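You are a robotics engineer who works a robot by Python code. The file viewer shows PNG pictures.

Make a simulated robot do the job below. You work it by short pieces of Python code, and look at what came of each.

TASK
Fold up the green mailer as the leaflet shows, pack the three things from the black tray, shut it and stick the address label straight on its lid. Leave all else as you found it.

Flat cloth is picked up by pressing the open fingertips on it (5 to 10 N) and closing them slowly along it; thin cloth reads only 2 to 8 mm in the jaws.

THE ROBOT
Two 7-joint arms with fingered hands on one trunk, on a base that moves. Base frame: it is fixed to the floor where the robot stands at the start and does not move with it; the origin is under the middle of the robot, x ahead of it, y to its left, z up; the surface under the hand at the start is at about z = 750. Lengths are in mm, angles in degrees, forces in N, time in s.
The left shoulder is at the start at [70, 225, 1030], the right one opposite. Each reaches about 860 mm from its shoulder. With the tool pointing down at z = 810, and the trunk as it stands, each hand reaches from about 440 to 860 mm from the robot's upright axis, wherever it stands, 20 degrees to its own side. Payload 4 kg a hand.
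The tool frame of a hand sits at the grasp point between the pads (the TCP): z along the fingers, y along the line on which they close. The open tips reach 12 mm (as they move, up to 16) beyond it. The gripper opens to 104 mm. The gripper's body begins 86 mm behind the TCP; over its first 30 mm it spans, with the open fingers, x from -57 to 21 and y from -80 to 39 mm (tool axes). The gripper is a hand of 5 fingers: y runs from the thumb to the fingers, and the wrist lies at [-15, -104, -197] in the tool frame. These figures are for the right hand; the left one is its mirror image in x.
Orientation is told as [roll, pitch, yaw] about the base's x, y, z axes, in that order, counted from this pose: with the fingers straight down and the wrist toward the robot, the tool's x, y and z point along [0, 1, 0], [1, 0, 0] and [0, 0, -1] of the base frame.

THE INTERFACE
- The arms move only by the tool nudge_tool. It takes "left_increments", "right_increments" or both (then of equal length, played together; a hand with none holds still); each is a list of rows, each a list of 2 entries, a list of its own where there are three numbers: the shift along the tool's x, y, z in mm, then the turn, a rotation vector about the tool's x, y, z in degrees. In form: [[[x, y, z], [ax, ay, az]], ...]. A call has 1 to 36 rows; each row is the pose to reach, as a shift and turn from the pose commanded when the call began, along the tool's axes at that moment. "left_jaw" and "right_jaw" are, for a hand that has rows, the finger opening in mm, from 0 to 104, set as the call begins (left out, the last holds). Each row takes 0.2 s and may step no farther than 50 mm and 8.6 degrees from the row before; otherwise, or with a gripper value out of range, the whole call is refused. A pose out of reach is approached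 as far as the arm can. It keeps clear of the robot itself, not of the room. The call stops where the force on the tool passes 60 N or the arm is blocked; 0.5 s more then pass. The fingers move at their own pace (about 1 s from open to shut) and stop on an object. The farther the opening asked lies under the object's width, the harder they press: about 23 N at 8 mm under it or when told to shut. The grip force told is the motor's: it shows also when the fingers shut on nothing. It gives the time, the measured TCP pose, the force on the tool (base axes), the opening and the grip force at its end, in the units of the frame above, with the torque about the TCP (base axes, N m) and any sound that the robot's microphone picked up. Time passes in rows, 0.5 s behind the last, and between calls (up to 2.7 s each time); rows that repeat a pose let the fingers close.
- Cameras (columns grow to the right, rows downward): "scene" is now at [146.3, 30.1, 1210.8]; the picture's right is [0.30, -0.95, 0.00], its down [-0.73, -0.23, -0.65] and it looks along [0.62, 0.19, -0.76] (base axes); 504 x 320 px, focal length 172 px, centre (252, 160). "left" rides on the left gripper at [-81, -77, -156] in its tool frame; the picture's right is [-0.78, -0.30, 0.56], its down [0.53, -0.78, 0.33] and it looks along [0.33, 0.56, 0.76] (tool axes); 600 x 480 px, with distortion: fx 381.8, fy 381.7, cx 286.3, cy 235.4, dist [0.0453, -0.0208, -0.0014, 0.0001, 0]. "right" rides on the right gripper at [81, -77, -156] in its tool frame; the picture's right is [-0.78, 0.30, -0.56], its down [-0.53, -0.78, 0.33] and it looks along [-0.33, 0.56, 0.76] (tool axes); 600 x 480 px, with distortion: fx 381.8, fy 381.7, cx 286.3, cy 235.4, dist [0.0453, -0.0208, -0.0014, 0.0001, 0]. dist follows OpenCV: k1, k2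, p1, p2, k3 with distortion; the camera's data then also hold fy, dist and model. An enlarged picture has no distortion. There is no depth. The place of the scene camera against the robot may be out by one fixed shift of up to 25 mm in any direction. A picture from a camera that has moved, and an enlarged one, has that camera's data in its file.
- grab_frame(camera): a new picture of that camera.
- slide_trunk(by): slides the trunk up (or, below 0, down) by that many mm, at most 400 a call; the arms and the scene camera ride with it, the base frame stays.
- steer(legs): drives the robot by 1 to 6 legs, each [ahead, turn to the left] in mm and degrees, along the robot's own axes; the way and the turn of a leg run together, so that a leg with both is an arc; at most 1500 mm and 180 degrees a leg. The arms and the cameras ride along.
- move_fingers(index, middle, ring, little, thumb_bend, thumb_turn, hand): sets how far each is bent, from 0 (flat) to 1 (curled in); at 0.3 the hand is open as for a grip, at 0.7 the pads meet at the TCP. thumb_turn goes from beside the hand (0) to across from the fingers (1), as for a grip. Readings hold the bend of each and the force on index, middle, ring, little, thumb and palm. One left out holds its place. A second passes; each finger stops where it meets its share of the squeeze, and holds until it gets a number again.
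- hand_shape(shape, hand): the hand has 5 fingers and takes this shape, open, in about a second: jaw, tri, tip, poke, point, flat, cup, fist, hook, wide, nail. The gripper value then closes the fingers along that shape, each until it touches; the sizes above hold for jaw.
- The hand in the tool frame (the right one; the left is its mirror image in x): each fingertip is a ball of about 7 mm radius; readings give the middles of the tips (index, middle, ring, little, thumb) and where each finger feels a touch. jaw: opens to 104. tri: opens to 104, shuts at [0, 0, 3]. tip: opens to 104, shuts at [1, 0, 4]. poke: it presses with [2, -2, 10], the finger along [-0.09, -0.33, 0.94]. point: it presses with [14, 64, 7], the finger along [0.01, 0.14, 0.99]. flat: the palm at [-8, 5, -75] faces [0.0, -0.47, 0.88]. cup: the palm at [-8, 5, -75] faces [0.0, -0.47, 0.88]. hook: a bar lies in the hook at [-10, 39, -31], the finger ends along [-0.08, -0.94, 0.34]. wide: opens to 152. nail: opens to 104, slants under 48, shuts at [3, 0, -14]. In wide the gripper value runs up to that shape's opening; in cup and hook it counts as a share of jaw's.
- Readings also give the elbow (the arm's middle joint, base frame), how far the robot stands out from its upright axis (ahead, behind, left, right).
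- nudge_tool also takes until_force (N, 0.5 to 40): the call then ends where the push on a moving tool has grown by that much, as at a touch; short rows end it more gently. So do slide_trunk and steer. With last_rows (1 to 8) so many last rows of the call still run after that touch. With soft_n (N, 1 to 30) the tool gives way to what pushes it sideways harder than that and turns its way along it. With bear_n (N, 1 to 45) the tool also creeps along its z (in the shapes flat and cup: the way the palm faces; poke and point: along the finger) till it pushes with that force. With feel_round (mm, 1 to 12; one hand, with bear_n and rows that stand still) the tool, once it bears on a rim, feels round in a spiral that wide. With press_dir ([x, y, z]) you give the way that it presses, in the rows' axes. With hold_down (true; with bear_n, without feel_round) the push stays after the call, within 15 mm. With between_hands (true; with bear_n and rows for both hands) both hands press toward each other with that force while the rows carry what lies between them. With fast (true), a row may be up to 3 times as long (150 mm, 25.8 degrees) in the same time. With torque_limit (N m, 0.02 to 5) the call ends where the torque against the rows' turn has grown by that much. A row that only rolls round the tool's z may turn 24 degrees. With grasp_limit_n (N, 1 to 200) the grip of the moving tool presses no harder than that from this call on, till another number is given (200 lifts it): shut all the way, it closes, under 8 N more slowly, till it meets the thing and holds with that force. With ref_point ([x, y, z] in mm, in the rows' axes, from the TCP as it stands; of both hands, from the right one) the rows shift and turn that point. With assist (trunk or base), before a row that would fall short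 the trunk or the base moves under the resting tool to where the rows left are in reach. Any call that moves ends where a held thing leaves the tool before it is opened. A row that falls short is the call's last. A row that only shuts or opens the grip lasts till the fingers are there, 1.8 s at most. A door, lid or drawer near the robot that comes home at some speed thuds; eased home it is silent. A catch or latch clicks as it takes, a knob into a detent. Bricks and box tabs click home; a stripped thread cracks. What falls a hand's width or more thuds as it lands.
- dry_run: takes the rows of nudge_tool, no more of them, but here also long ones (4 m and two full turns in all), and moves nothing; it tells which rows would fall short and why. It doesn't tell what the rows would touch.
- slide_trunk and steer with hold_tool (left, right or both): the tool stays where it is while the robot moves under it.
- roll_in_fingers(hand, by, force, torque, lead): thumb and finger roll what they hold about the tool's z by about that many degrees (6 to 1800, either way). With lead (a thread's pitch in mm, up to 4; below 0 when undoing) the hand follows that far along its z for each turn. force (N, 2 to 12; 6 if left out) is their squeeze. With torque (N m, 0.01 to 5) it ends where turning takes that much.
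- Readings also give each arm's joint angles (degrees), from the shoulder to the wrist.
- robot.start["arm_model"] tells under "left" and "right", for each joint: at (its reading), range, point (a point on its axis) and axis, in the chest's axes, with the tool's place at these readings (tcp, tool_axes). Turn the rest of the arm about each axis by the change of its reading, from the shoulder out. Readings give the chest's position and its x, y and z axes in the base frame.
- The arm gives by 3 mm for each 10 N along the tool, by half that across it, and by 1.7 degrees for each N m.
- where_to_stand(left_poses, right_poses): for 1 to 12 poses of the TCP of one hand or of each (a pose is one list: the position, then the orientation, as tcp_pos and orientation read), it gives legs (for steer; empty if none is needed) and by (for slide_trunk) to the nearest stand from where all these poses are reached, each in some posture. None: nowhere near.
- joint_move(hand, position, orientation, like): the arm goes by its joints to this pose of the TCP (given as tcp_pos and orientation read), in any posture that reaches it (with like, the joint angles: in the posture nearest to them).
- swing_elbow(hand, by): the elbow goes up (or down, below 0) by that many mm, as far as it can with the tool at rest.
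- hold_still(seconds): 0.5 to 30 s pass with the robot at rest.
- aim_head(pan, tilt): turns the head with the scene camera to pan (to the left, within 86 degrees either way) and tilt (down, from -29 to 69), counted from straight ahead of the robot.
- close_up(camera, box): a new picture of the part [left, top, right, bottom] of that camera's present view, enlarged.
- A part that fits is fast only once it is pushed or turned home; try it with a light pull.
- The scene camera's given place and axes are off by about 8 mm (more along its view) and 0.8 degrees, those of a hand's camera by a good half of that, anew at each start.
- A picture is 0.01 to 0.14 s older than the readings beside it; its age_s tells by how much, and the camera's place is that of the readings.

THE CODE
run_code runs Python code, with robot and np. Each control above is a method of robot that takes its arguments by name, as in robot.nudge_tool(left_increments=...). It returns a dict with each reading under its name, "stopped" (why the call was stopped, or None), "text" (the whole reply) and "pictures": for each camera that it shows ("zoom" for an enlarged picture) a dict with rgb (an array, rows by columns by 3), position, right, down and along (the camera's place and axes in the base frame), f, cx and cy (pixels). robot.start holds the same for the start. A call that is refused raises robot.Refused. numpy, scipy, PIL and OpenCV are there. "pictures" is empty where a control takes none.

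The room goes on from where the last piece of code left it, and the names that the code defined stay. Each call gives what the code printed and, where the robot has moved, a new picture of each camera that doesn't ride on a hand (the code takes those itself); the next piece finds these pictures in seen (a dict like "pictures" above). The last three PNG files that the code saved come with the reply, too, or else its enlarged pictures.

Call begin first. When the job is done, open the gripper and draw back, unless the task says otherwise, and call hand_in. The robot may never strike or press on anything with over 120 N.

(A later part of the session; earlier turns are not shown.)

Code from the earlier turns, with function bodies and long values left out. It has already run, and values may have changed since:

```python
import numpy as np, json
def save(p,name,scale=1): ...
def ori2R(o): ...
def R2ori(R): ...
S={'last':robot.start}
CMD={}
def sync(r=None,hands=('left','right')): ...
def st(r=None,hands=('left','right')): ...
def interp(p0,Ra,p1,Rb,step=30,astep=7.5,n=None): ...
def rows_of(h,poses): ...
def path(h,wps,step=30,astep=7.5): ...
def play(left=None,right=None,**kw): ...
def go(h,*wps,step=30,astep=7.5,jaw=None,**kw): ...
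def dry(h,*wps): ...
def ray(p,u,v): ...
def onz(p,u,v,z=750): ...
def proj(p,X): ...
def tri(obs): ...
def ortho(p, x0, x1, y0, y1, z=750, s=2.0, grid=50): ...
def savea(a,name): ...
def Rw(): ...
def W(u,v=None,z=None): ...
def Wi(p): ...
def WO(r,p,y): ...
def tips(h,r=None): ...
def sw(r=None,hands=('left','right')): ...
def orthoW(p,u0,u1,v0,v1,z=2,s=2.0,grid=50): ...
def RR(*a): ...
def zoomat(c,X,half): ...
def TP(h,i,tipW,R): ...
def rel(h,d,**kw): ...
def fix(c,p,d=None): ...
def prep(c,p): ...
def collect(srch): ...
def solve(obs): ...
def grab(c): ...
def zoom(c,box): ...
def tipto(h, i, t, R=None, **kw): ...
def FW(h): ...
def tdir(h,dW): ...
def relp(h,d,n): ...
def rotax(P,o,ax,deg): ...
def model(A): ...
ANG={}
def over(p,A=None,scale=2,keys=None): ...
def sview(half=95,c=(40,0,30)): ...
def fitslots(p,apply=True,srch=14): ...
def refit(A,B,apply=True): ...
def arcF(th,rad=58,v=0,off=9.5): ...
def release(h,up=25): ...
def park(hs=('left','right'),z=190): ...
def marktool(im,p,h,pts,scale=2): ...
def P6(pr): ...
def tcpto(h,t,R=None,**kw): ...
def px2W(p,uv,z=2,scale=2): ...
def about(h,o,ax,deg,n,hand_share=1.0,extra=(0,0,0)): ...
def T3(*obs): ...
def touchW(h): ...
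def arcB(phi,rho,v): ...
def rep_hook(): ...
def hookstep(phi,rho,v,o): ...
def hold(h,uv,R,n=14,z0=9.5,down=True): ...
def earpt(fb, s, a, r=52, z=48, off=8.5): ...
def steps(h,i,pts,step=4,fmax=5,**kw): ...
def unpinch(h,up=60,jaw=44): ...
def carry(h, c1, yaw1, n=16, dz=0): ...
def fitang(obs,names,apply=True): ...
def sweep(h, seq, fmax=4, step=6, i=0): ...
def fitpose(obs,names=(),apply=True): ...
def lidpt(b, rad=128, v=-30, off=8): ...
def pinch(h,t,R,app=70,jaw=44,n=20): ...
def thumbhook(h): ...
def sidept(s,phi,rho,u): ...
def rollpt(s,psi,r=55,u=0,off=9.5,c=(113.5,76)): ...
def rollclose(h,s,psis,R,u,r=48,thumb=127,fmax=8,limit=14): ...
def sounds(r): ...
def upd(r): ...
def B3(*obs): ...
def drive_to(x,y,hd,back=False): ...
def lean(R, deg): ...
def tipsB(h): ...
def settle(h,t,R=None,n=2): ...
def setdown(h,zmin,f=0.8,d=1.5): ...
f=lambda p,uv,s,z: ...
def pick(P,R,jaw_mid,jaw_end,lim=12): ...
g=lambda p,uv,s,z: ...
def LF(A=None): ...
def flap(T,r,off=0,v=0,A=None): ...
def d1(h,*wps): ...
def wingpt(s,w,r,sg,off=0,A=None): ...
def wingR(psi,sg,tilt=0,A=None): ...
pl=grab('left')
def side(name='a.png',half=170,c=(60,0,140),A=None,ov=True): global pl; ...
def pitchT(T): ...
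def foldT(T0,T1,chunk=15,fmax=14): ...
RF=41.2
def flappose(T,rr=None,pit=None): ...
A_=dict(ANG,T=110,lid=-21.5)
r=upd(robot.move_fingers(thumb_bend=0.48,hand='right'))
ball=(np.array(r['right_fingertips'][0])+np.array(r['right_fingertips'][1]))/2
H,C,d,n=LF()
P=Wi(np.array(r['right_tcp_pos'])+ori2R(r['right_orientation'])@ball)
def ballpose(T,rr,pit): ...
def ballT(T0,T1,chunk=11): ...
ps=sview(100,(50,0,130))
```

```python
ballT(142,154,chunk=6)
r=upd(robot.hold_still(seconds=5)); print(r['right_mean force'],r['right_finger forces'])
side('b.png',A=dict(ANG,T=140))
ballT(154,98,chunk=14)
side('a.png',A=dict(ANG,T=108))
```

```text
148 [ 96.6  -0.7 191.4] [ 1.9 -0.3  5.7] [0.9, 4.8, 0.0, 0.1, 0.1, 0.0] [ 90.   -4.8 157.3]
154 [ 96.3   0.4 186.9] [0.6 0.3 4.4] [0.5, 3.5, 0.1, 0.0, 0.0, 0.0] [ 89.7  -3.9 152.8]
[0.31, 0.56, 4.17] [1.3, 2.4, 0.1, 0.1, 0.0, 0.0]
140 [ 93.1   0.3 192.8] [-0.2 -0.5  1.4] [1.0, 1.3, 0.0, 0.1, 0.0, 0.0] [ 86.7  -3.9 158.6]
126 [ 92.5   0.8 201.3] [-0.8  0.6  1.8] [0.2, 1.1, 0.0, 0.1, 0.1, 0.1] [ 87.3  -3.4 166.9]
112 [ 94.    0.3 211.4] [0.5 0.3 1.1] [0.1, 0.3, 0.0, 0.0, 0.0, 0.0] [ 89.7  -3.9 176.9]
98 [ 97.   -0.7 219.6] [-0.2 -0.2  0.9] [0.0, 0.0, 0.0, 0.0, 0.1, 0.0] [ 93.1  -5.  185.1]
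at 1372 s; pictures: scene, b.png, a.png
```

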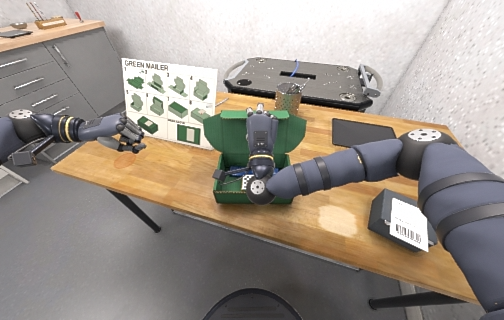

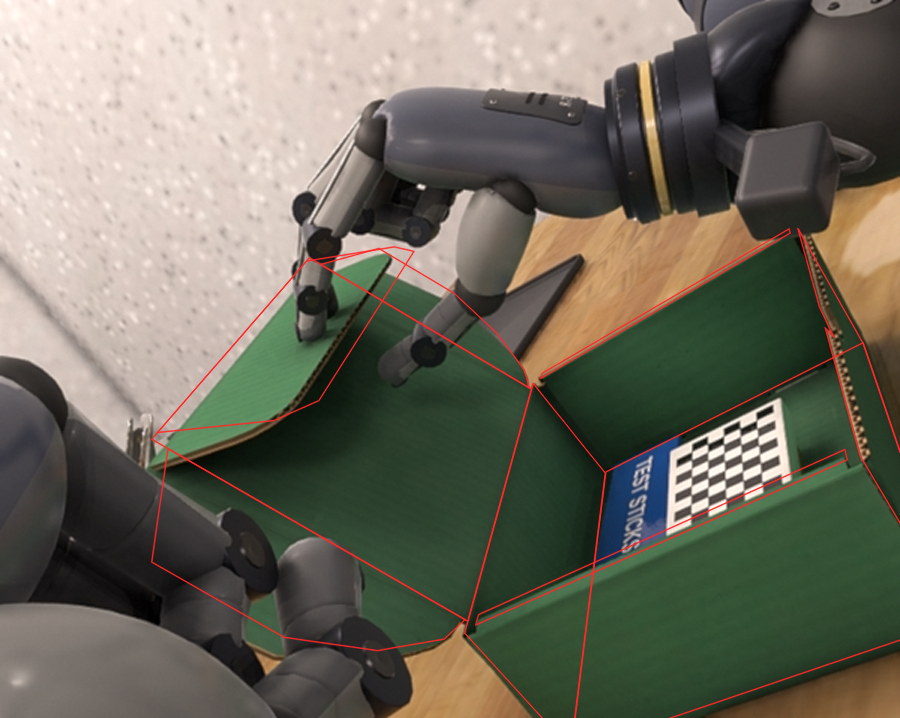

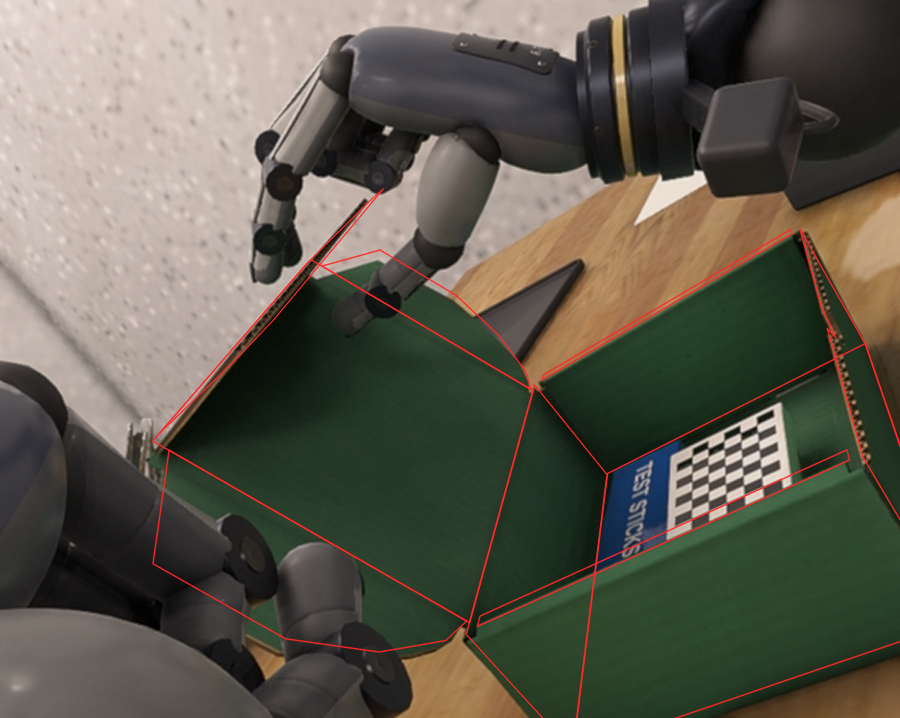

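```python
r=rel('right',[-50,0,8],step=8)
r=go('right',(W(-20,-40,250),RR(('y',-55))),(W(-50,-260,230),RR(('y',-30),('z',20))))
upd(robot.hand_shape(shape='tri',hand='right'))
print(r['right_elbow'],r['right_joint angles'])
side('a.png',ov=False)
ps=sview(80,(50,0,110)); save(ps,'b.png',2)
```

```text
>> right hand out of reach, approached as far as the arm can: row 5 (row 5: joint 4 at its end (1 is at the shoulder); short by 4.0 mm and 1.0 degrees)
NOTE right off by 200.2
[507.5, -30.7, 930.1] [59.5, 31.0, -72.3, 144.0, -19.9, -103.7, 68.2]
at 1377 s; pictures: scene, a.png, b.png
```

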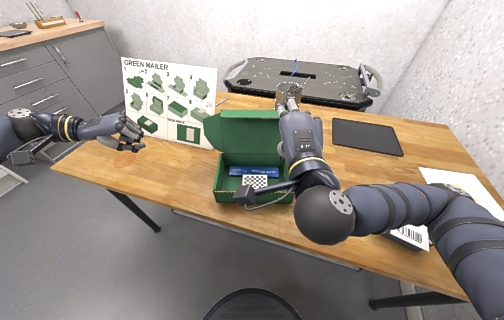

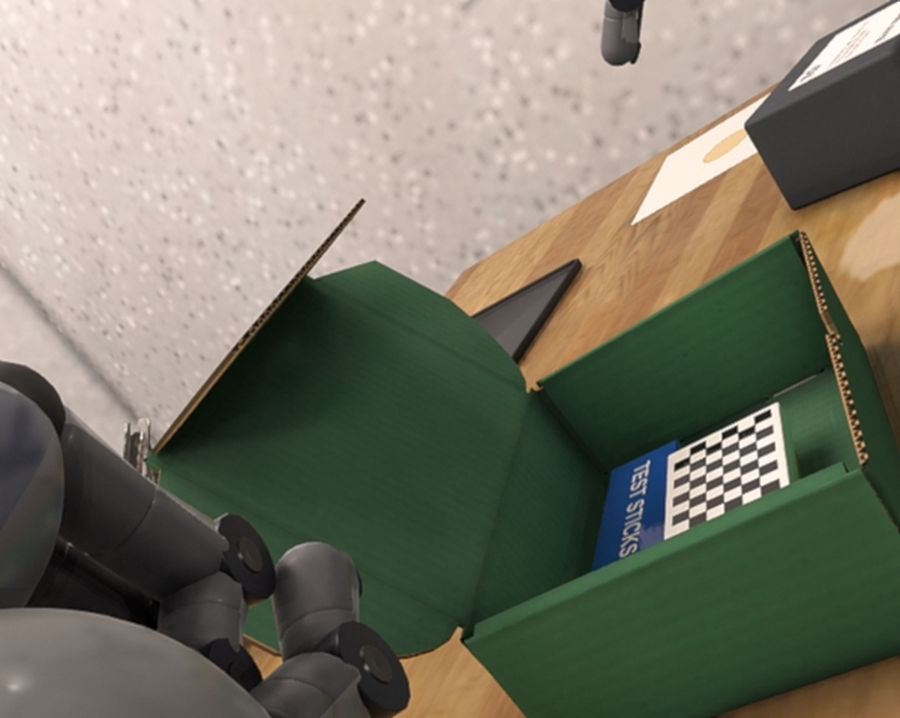

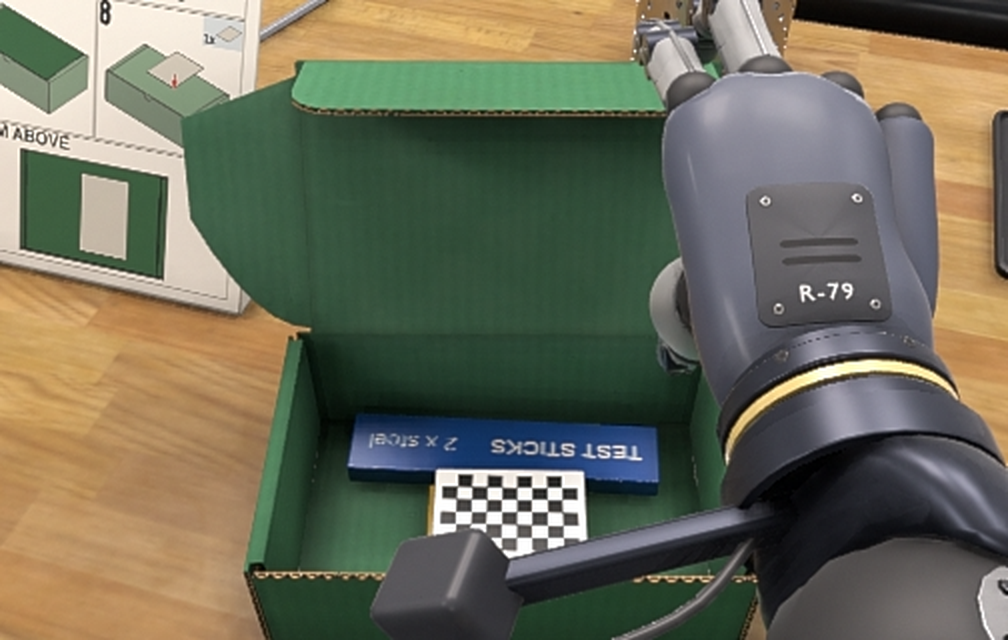

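```python
sync()
w1=(W(10,-130,260),RR(('y',-40),('z',20))); w2=(W(20,-280,230),RR(('y',-30),('z',50)))
if d1('right',w1,w2): r=go('right',w1,w2); print(r['right_elbow'],r['right_joint angles'])
fitpose([(pl,1.5,'lid',1,(308,276)),(pl,1.5,'wr',4,(375,261)),(pl,1.5,'F',1,(802,232)),(pl,1.5,'F',5,(864,462)),(pl,1.5,'B',2,(462,630)),(pl,1.5,'T',2,(362,200)),(pl,1.5,'lid',2,(148,455)),(pl,1.5,'B',1,(530,390)),
 (ps,2,'F',5,(252,573)),(ps,2,'wl',4,(181,117)),(ps,2,'lid',2,(297,62)),(ps,2,'T',3,(318,112)),(ps,2,'B',2,(300,333))],['lid','B','T'])
ps=sview(100,(50,0,130)); savea(over(ps,ANG,2,['base','F','B','lid','T','wl','wr']),'b.png')
pr=grab('right'); savea(over(pr,ANG,1.5,['base','F','B','lid','T','wl','wr']),'a.png')
```

```text
right right hand would fall short: row 1, 2 (row 1: joint 4 at its end (1 is at the shoulder); short by 74.0 mm and 21.0 degrees; another posture of the arm reaches the last pose; with assist the robot looks for a place from which the rows are in reach)
d [-0.8 -0.7 -0.3] {'lid': -23.9, 'B': 85.8, 'T': 106.7} res [-6. -3. -2. -1. -2. -5. -4. -6.  0.  3.  3. -3. -5.  4.  3. -6. -0.  1.  1.  0. -1. -1. -1. -0. -3.  1.] {'c': array([637.4, 358.1, 750. ]), 'yaw': np.float64(6.301322129588852)}
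at 1377 s; pictures: scene, b.png, a.png
```

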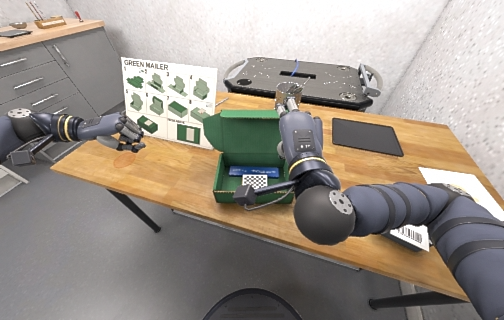

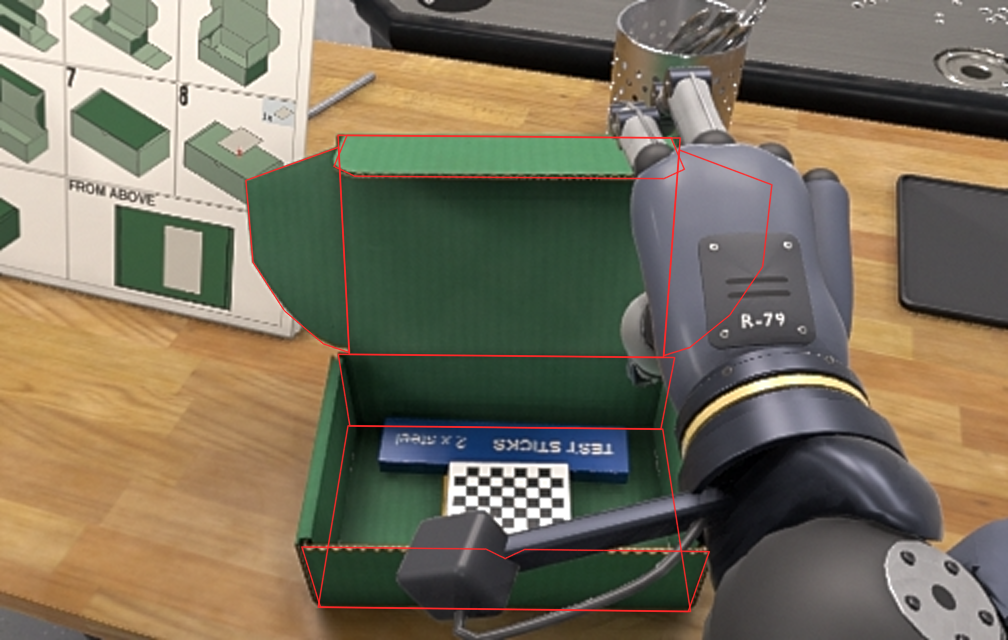

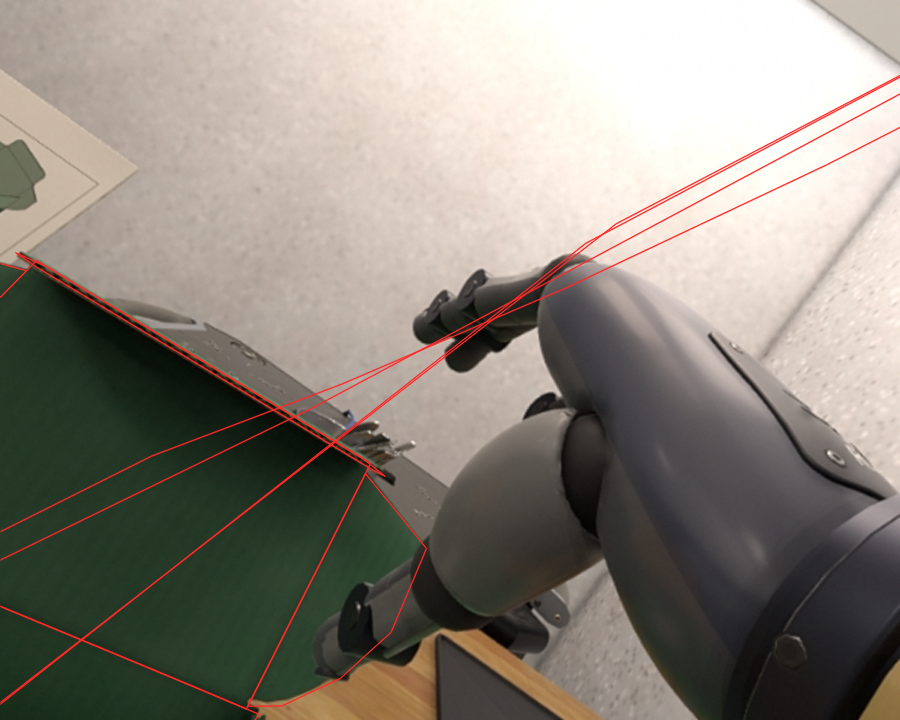

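```python
w1=(W(-10,-80,270),RR(('y',-10))); w2=(W(10,-200,260),RR(('y',-10),('z',35))); w3=(W(30,-280,220),RR(('y',-30),('z',55)))
if d1('right',w1,w2,w3): r=go('right',w1,w2,w3); print(r['right_elbow'],r['right_joint angles'])
upd(robot.hand_shape(shape='tri',hand='left'))
for tilt in (0,20):
  for h,sg in (('left',1),('right',-1)):
    d1(h,(W(wingpt(90,0,110,sg)),wingR(15,sg,tilt)),(W(wingpt(90,0,45,sg)),wingR(15,sg,tilt)),(W(wingpt(90,45,45,sg)),wingR(50,sg,tilt)),(W(wingpt(90,90,45,sg)),wingR(65,sg,tilt)),(W(wingpt(90,130,45,sg)),wingR(60,sg,tilt)))
for psi in (15,50,65):
  for tilt in (0,20):
    R=Rw().T@wingR(psi,1,tilt); P=wingpt(90,{15:0,50:45,65:90}[psi],45,1)
    print(psi,tilt,'wrist',np.round(P+R@[15,-104,-197]),'cam',np.round(P+R@[-81,-77,-156]),'little',np.round(P+R@[50,20,-70]))
```

```text
right every row is in reach
[347.4, -211.8, 999.8] [36.9, 73.3, -22.8, 103.5, 120.0, -52.2, -41.5]
left every row is in reach
right every row is in reach
left every row is in reach
right every row is in reach
15 0 wrist [-18. 316. 210.] cam [ 59. 283. 277.] little [100. 225. 107.]
15 20 wrist [ 16. 310. 269.] cam [ 91. 248. 315.] little [110. 238. 132.]
50 0 wrist [-105.  187.  256.] cam [-17. 182. 318.] little [ 35. 201. 142.]
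50 20 wrist [-68. 183. 314.] cam [ 31. 158. 347.] little [ 39. 209. 170.]
65 0 wrist [-121.   98.  265.] cam [-33. 105. 326.] little [ 10. 156. 155.]
65 20 wrist [-84.  95. 322.] cam [ 19.  89. 353.] little [ 12. 162. 184.]
at 1383 s; pictures: scene
```

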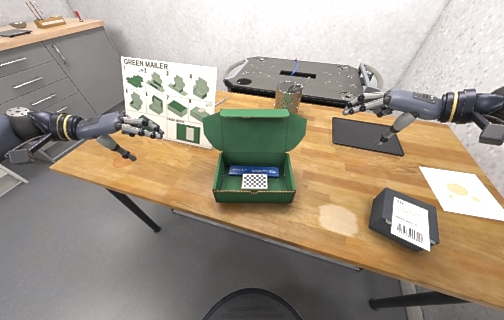

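```python
sync()
TL=8
def both(fn,**kw):
    return play(left=fn('left',1),right=fn('right',-1),**kw)
r=both(lambda h,sg: path(h,[(W(wingpt(90,0,115,sg)),wingR(15,sg,TL))],step=20,astep=6),left_jaw=44,right_jaw=44)
print(Wi(r['left_tcp_pos']),Wi(r['right_tcp_pos']),r['left_elbow'],r['right_elbow'],r['left_joint angles'],r['right_joint angles'])
pl=grab('left'); savea(over(pl,ANG,1.5,['B','lid','T','wl','wr']),'a.png')
pr=grab('right'); savea(over(pr,ANG,1.5,['B','lid','T','wl','wr']),'b.png')
```

```text
[121.5 223.1 150.2] [ 120.8 -221.4  152.1] [299.5, 844.9, 1046.9] [402.7, -173.6, 970.5] [80.9, 63.8, -93.4, 93.7, 120.1, -21.2, 64.5] [47.1, 62.0, -48.0, 94.9, 98.6, -36.1, 73.1]
at 1389 s; pictures: scene, a.png, b.png
```

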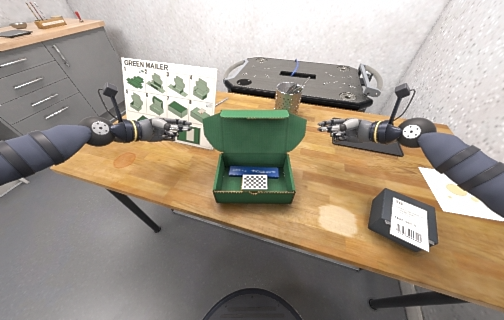

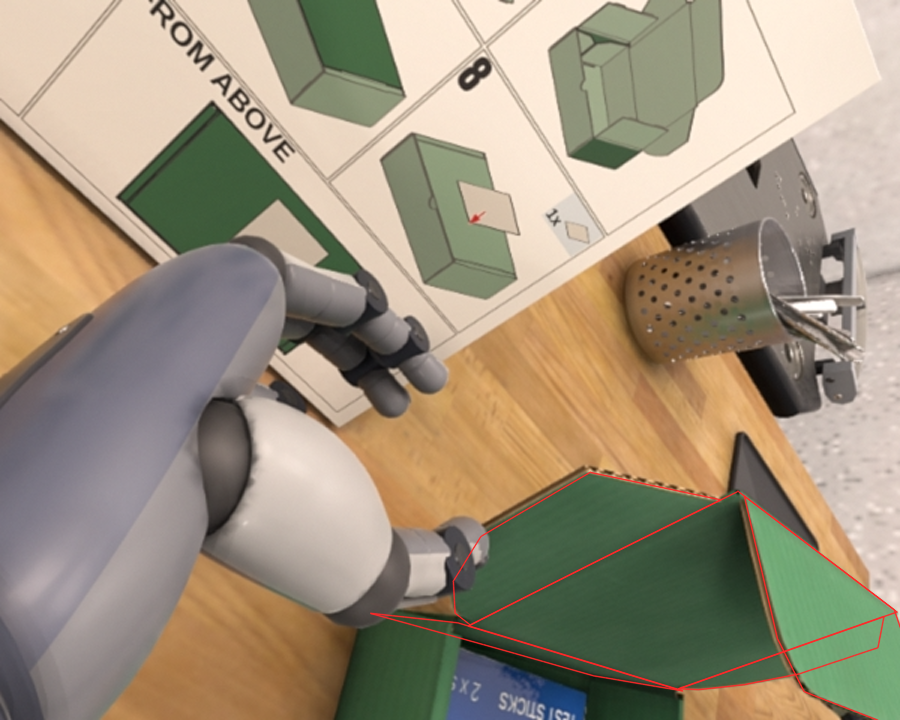

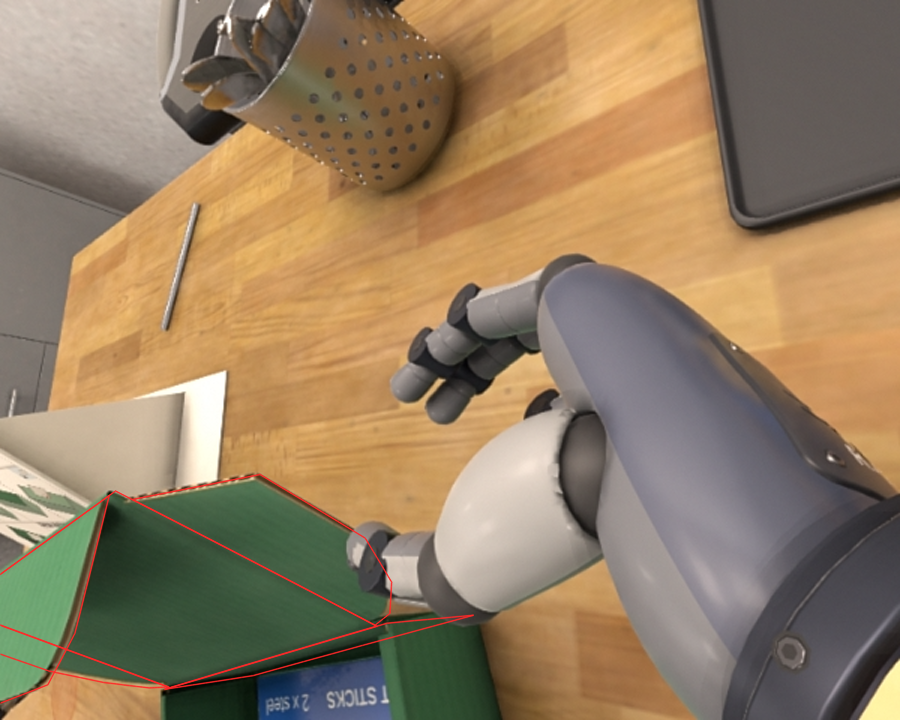

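```python
def wpose(h,sg,w,psi,rr=44,s=90,pt=(0,0,3.),off=0):
    R=wingR(psi,sg,TL); return (W(wingpt(s,w,rr,sg,off))-R@np.array(pt),R)
r=both(lambda h,sg: path(h,[wpose(h,sg,0,15)],step=5),until_force=3)
print(Wi(r['left_tcp_pos']),Wi(r['right_tcp_pos']),r['left_finger forces'],r['right_finger forces'])
def st():
    r=S['last']
    for h in ('left','right'): print('  ',h,Wi(r[h+'_tcp_pos']),FW(h),r[h+'_gripper_width'],r[h+'_finger forces'])
if not r['stopped']:
    r=both(lambda h,sg:[CMD[h]]*3,left_jaw=14,right_jaw=14); r=both(lambda h,sg:[CMD[h]]*5,left_jaw=0,right_jaw=0,grasp_limit_n=20); st()
    seqW=[(0,15),(20,38),(45,55),(70,63),(90,65),(140,65)]
    psiW=lambda w: float(np.interp(w,[a for a,b in seqW],[b for a,b in seqW]))
    def foldW(w0,w1,chunk=15,fmax=12):
        n=int(np.ceil(abs(w1-w0)/chunk)); ws=np.linspace(w0,w1,n+1)
        for a,b in zip(ws[:-1],ws[1:]):
            r=both(lambda h,sg:[wpose(h,sg,t,psiW(t)) for t in np.linspace(a,b,5)[1:]]); print(round(b)); st()
            if r['stopped'] or max(np.linalg.norm(r['left_force']),np.linalg.norm(r['right_force']))>fmax: print('BREAK'); return False
        return True
    foldW(0,45)
A_=dict(ANG,wl=45,wr=45)
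ps=sview(100,(50,0,130)); savea(over(ps,A_,2,['base','F','B','lid','T','wl','wr']),'c.png')
pl=grab('left'); savea(over(pl,A_,1.5,['lid','T','wl','wr']),'a.png')
pr=grab('right'); savea(over(pr,A_,1.5,['lid','T','wl','wr']),'b.png')
```

```text
[121.8 154.2 150.4] [ 120.4 -153.2  152.6] [0.1, 0.1, 0.0, 0.1, 0.1, 0.1] [0.0, 0.0, 0.1, 0.1, 0.0, 0.0]
   left [122.5 154.7 150.3] [ 0.  -2.7  0.3] 0.0 [9.0, 9.6, 0.0, 0.1, 19.0, 0.0]
   right [ 120.4 -152.7  152.7] [0.2 2.1 0.6] 0.0 [8.6, 8.9, 0.0, 0.1, 18.0, 0.0]
15
   left [111.2 152.4 156.3] [-0.1 -1.9 -1.4] 0.0 [7.5, 12.6, 0.0, 0.0, 20.0, 0.1]
   right [ 110.8 -152.1  159.1] [2.6 3.2 1.8] 0.0 [8.2, 13.4, 0.0, 0.0, 21.6, 0.0]
30
   left [100.9 147.8 160.3] [-0.3  2.4 -0.3] 0.0 [8.3, 12.5, 0.1, 0.1, 20.2, 0.1]
   right [  98.9 -148.4  162. ] [-0.8 -1.6 -2.5] 0.0 [9.5, 12.5, 0.0, 0.0, 20.7, 0.0]
45
   left [ 92.5 143.2 166.4] [ 0.6  3.  -0.7] 0.0 [8.3, 12.8, 0.0, 0.0, 18.9, 0.0]
   right [  90.2 -141.6  169.4] [-0.1 -1.6 -2. ] 0.0 [9.3, 11.1, 0.0, 0.0, 18.3, 0.0]
at 1400 s; pictures: scene, c.png, a.png, b.png
```

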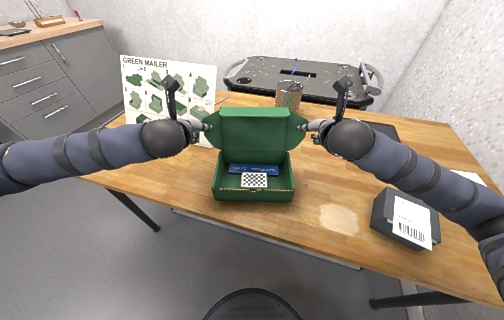

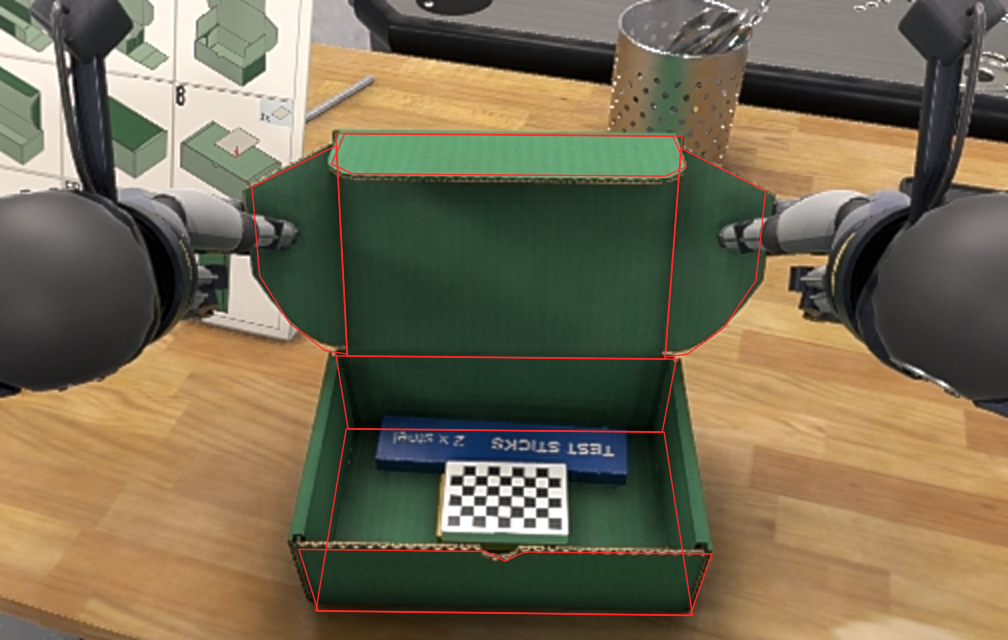

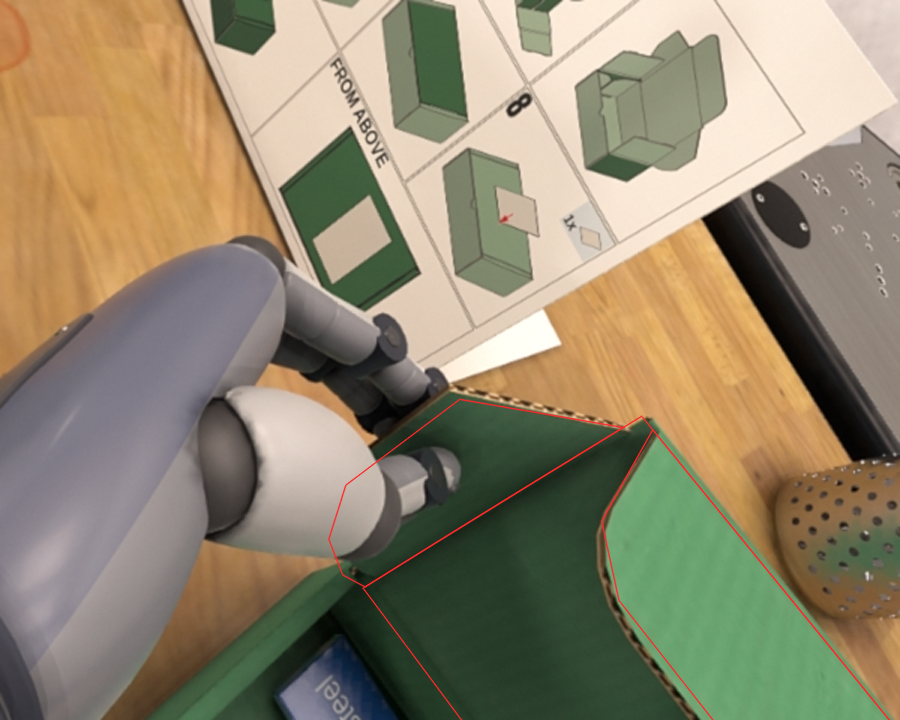

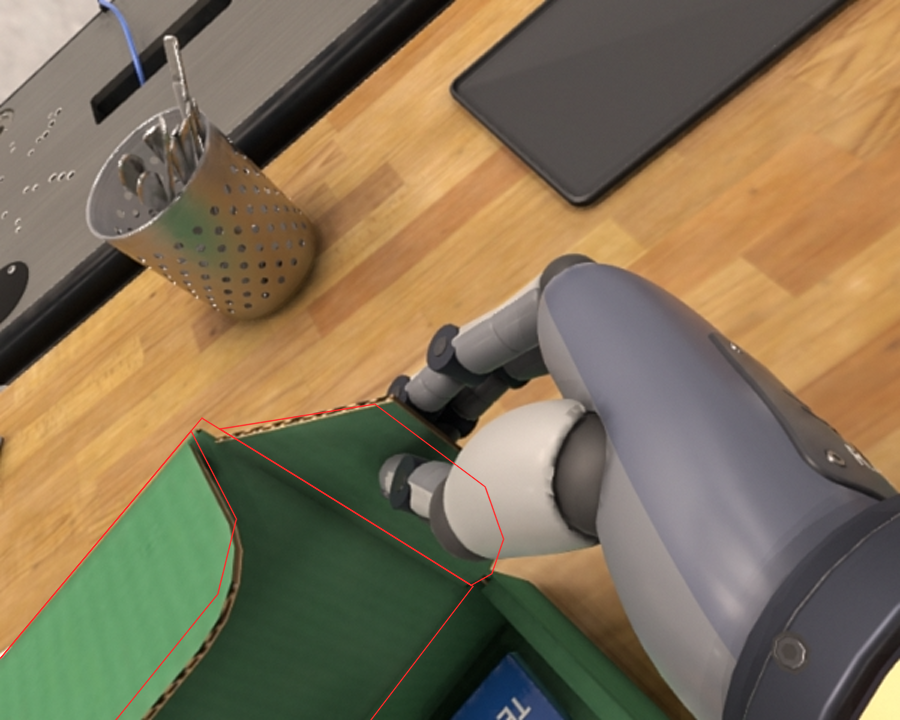

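```python
DZ=-2.0
def wpose(h,sg,w,psi,rr=44,s=90,pt=(0,0,3.),off=0):
    R=wingR(psi,sg,TL); return (W(wingpt(s,w,rr,sg,off)+[0,0,DZ])-R@np.array(pt),R)
foldW(45,102)
A_=dict(ANG,wl=100,wr=100)
ps=sview(100,(50,0,130)); savea(over(ps,A_,2,['base','F','B','lid','T','wl','wr']),'c.png')
pl=grab('left'); savea(over(pl,A_,1.5,['lid','T','wl','wr']),'a.png')
pr=grab('right'); savea(over(pr,A_,1.5,['lid','T','wl','wr']),'b.png')
```

```text
59
   left [ 86.8 133.9 169.1] [1.1 2.3 0.5] 0.0 [8.7, 10.6, 0.1, 0.1, 16.4, 0.1]
   right [  83.8 -133.4  169.1] [-0.  -3.  -0.7] 0.0 [10.1, 11.9, 0.1, 0.0, 19.1, 0.0]
74
   left [ 81.7 124.3 170.2] [-0.5  3.2  1.2] 0.0 [10.9, 10.4, 0.0, 0.1, 18.1, 0.0]
   right [  81.2 -124.3  172.7] [ 1.2 -4.  -0.6] 0.0 [11.7, 10.3, 0.0, 0.1, 18.7, 0.2]
88
   left [ 81.9 115.4 171.9] [ 0.1  5.1 -0.7] 0.0 [13.2, 10.4, 0.0, 0.0, 17.4, 0.0]
   right [  77.9 -114.8  172.5] [-1.1 -5.3 -0.1] 0.0 [10.8, 11.3, 0.1, 0.0, 17.0, 0.1]
102
   left [ 81.4 107.3 172.4] [-0.5 12.7  1.4] 0.6 [16.1, 18.6, 0.1, 0.0, 21.7, 0.0]
   right [  79.1 -106.   173.1] [ -2.4 -13.2   1.1] 0.6 [13.7, 20.2, 0.0, 0.0, 21.2, 0.1]
BREAK
at 1406 s; pictures: scene, c.png, a.png, b.png
```

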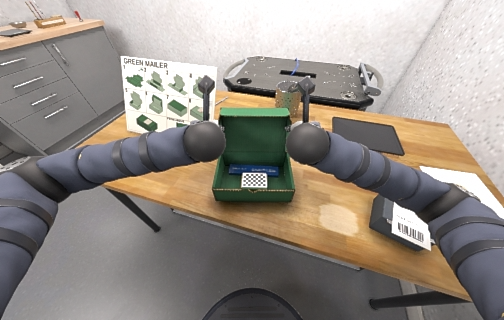

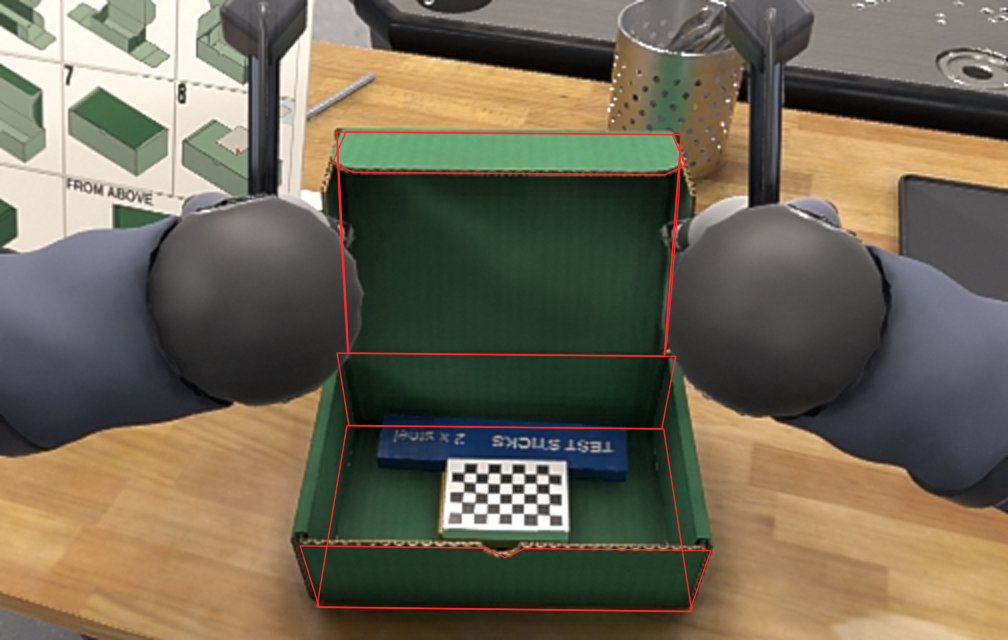

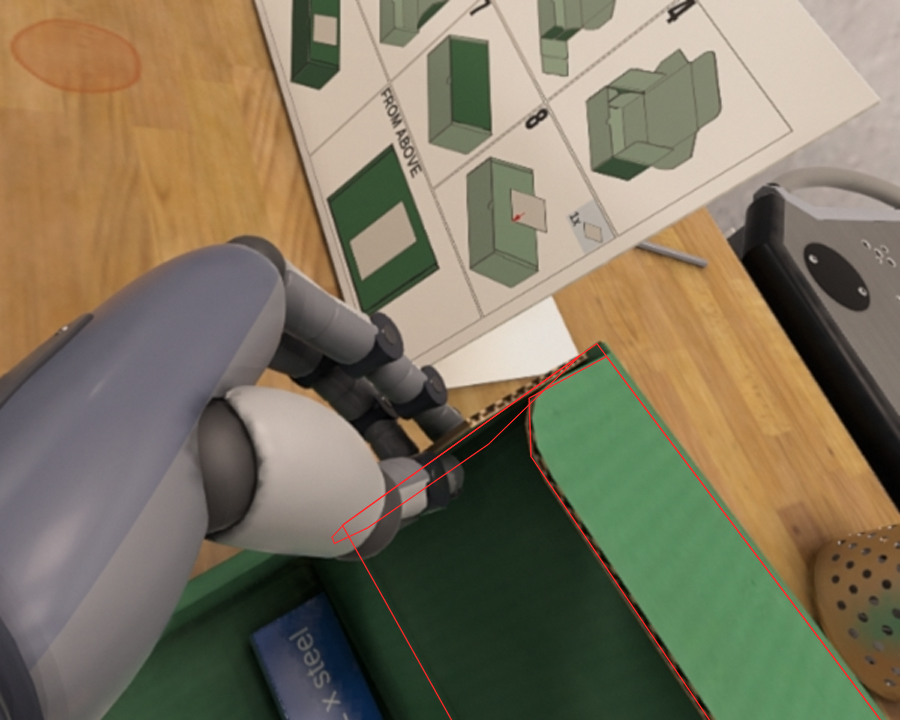

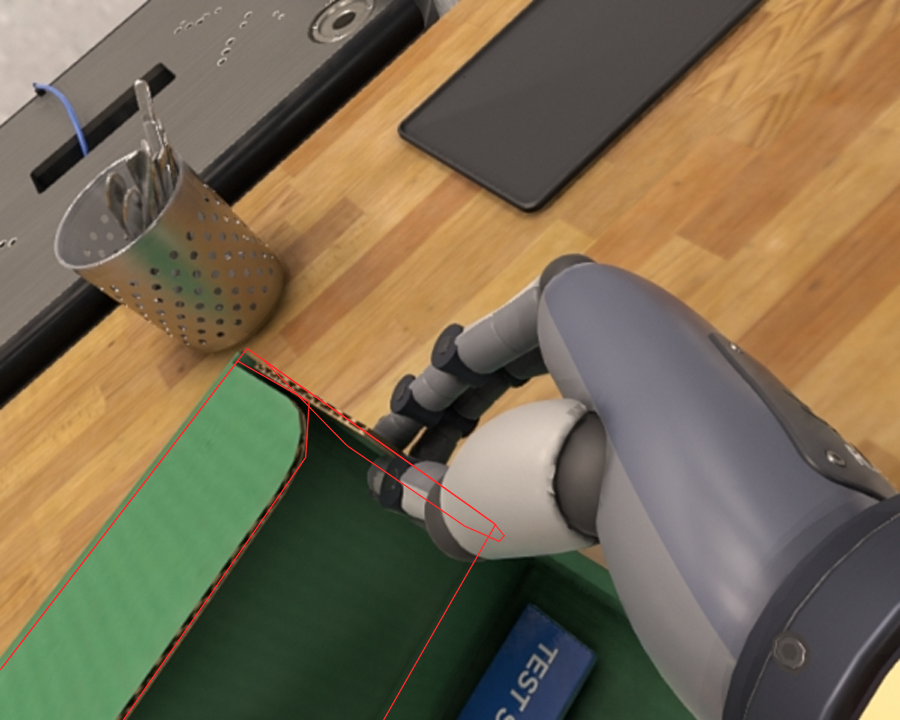

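```python
foldW(102,92)
r=upd(robot.move_fingers(thumb_bend=0.42,hand='left')); st()
r=upd(robot.move_fingers(thumb_bend=0.42,hand='right')); st()
print(r['left_fingertips'],r['right_fingertips']); print(tips('left'),tips('right'))
A_=dict(ANG,wl=85,wr=85)
ps=sview(100,(50,0,130)); savea(over(ps,A_,2,['base','F','B','lid','T','wl','wr']),'c.png')
pl=grab('left'); savea(over(pl,A_,1.5,['lid','T','wl','wr']),'a.png')
pr=grab('right'); savea(over(pr,A_,1.5,['lid','T','wl','wr']),'b.png')
```

```text
92
   left [ 80.3 111.5 172.4] [0.2 6.7 0.9] 0.6 [14.1, 11.1, 0.0, 0.0, 18.7, 0.0]
   right [  78.8 -110.2  172.3] [-0.1 -5.7 -1.3] 0.0 [11.5, 11.9, 0.0, 0.1, 17.8, 0.0]
   left [ 81.  108.3 171.9] [-1.   2.3  0.7] 38.0 [2.3, 0.1, 0.0, 0.1, 0.1, 0.0]
   right [  78.5 -109.1  172.5] [ 0.2 -4.2  0.7] 0.0 [9.9, 11.0, 0.0, 0.0, 16.8, 0.0]
   left [ 81.2 108.6 171.6] [-1.6  1.2  2. ] 39.2 [1.3, 0.5, 0.0, 0.0, 0.0, 0.0]
   right [  79.3 -107.9  171.2] [ 1.4 -1.3 -0.1] 36.5 [0.8, 0.5, 0.1, 0.1, 0.0, 0.0]
[[-8.5, 9.7, 5.0], [11.4, 7.0, 2.8], [26.3, -3.6, -64.9], [37.1, -5.2, -70.0], [5.5, -42.3, 3.0]] [[9.4, 8.4, 3.7], [-7.3, 6.7, 2.7], [-25.3, -4.6, -65.7], [-35.8, -4.9, -70.3], [-2.6, -42.5, 3.9]]
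[[ 93.4 114.8 173.9]
 [ 79.3 114.5 159.4]
 [ 17.6 134.  186.5]
 [  7.  135.3 180.8]
 [ 64.5  69.4 173.8]] [[  90.5 -113.3  175.2]
 [  79.6 -113.2  162.5]
 [  15.2 -132.9  187.1]
 [   5.7 -135.2  181.1]
 [  64.6  -67.9  175.3]]
at 1409 s; pictures: scene, c.png, a.png, b.png
```

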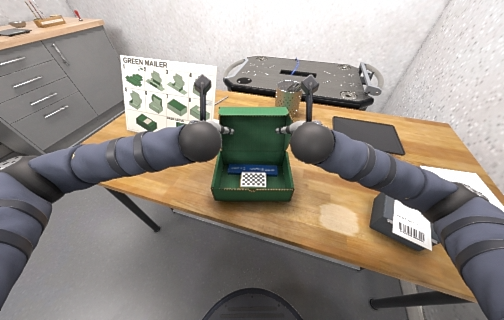

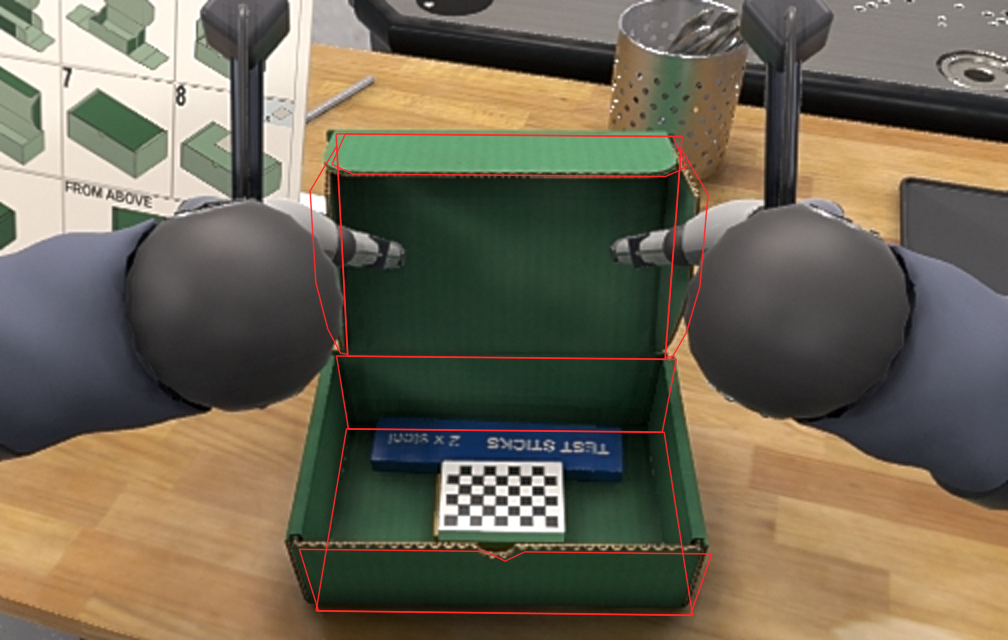

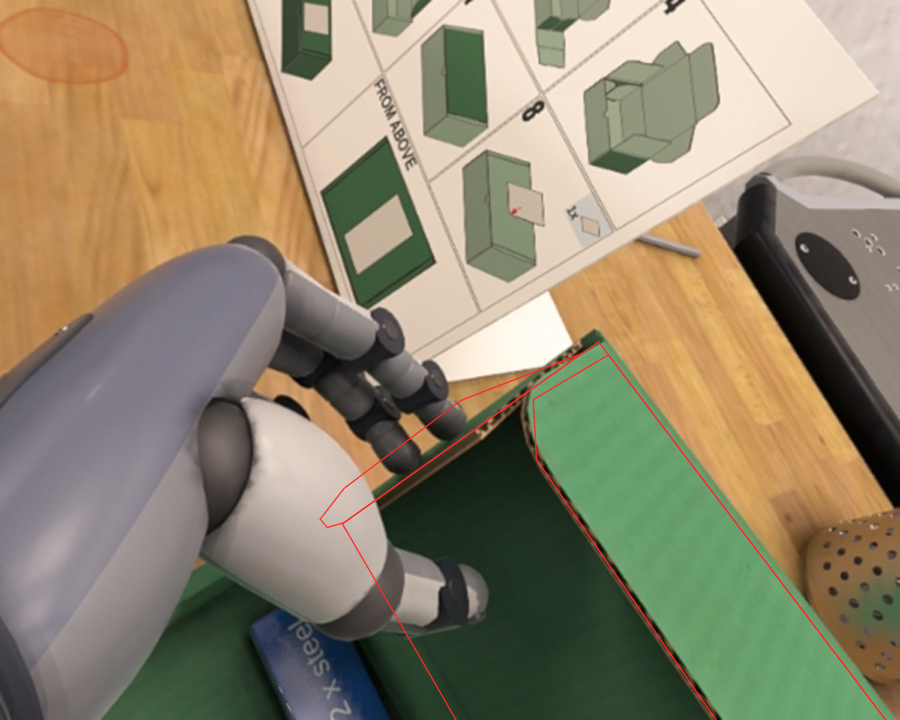

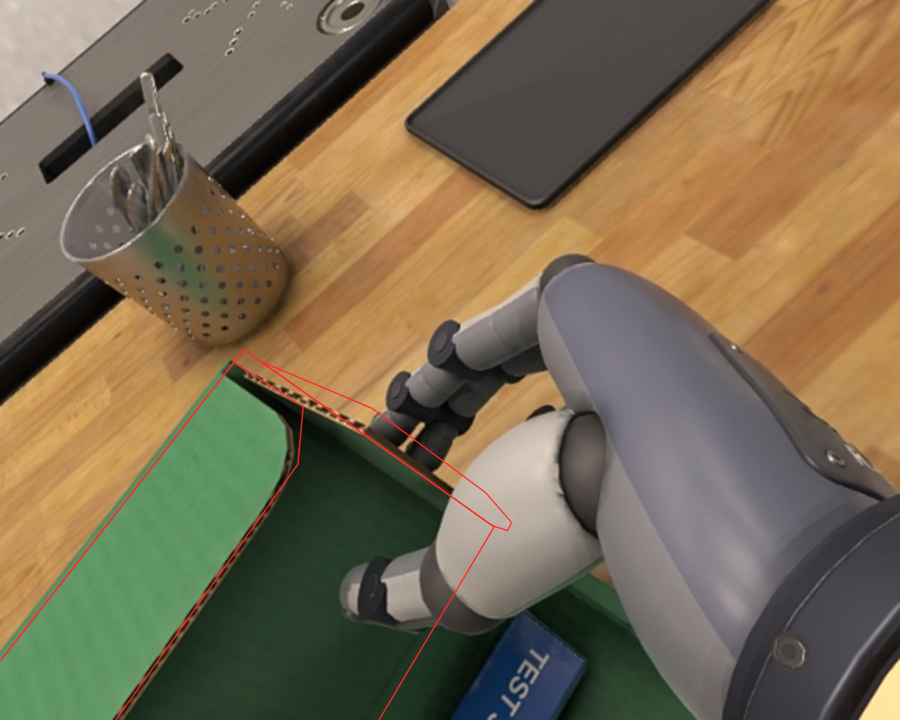

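```python
ANG.update(wl=97,wr=88)
fitpose([(pl,1.5,'lid',2,(592,331)),(pl,1.5,'wl',4,(478,437)),(pr,1.5,'lid',1,(232,362)),(pr,1.5,'wr',4,(366,431)),(pl,1.5,'T',3,(531,455)),(pr,1.5,'T',2,(287,470)),
 (ps,2,'F',0,(690,610)),(ps,2,'F',6,(311,604)),(ps,2,'F',1,(703,548)),(ps,2,'F',5,(292,544)),(ps,2,'lid',2,(330,131)),(ps,2,'lid',1,(674,133))],['lid','wl','wr','T'])
H,C,d,n=LF()
BALL={}
for h,sg in (('left',1),('right',-1)):
    r=S['last']; b=(np.array(r[h+'_fingertips'][0])+np.array(r[h+'_fingertips'][1]))/2; BALL[h]=b
    P=Wi(np.array(r[h+'_tcp_pos'])+ori2R(r[h+'_orientation'])@b); q=P-H
    print(h,'s',q@d,'n',q@n,'v',P[1], wingpt(90,ANG['wl' if sg>0 else 'wr'],42,sg,-8),P, Wi(CMD[h][0])-Wi(r[h+'_tcp_pos']))
```

```text
d [2.9 3.3 0.2] {'lid': -21.4, 'wl': 99.0, 'wr': 88.2, 'T': 103.6} res [ 0.  1. -1.  1.  3. -7. -2. -1. -2. -6.  0.  3. -5. -1.  3.  2.  2. -0.  3.  1. -1.  1.  3.  1.] {'c': array([640.3, 361.4, 750. ]), 'yaw': np.float64(6.527976377671193)}
left s 86.77736613500876 n 36.743276677064856 v 111.38087522336629 [ 79.3 110.  172.2] [ 83.5 111.4 166.6] [-0.6 -0.2  0.7]
right s 87.80899418525523 n 39.67299484088806 v -116.57222119349804 [  80.4 -118.   171.7] [  81.3 -116.6  168.8] [ 1.3 -0.6  1.1]
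at 1409 s; pictures: none, as the robot has not moved
```

```python
def bpose(h,sg,w,rr=39,s=87.5):
    R=wingR(np.interp(w,[90,135],[65,62]),sg,TL); return (W(wingpt(s,w,rr,sg,-8))-R@BALL[h],R)
WC={'left':99.,'right':88.}
def ballW(tl,tr,n=3,fmax=9):
    w0=dict(WC); w1={'left':tl,'right':tr}
    for k in range(n):
        r=both(lambda h,sg:[bpose(h,sg,w0[h]+(w1[h]-w0[h])*(k+t)/n) for t in (.25,.5,.75,1)])
        for h in WC: WC[h]=w0[h]+(w1[h]-w0[h])*(k+1)/n
        print(WC); st()
        if r['stopped'] or max(np.linalg.norm(r['left_force']),np.linalg.norm(r['right_force']))>fmax: print('BREAK'); return False
    return True
def look3(A_):
    global ps,pl,pr
    ps=sview(100,(50,0,130)); savea(over(ps,A_,2,['base','F','B','lid','T','wl','wr']),'c.png')
    pl=grab('left'); savea(over(pl,A_,1.5,['lid','T','wl','wr']),'a.png')
    pr=grab('right'); savea(over(pr,A_,1.5,['lid','T','wl','wr']),'b.png')
ballW(130,130)
look3(dict(ANG,wl=128,wr=128))
```

```text
{'left': 109.33333333333333, 'right': 102.0}
   left [ 74.5  98.1 172.8] [-0.3  1.7  0.4] 40.6 [1.1, 1.1, 0.0, 0.0, 0.0, 0.0]
   right [  72.7 -103.5  171.1] [ 1.2 -2.2  0.7] 37.5 [1.2, 1.0, 0.0, 0.1, 0.1, 0.0]
{'left': 119.66666666666667, 'right': 116.0}
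   left [ 76.5  89.8 173.2] [0.1 2.  0.8] 41.2 [1.7, 0.5, 0.1, 0.1, 0.0, 0.1]
   right [ 73.6 -93.  170.3] [ 0.6 -2.  -0.9] 37.4 [0.9, 1.4, 0.0, 0.0, 0.1, 0.0]
{'left': 130.0, 'right': 130.0}
   left [ 79.2  85.  170.2] [-0.   2.2 -0.2] 44.9 [1.1, 0.9, 0.0, 0.0, 0.0, 0.0]
   right [ 76.7 -85.4 169.8] [-0.5 -1.8  0.6] 37.5 [1.1, 0.9, 0.1, 0.0, 0.1, 0.0]
at 1413 s; pictures: scene, c.png, a.png, b.png
```

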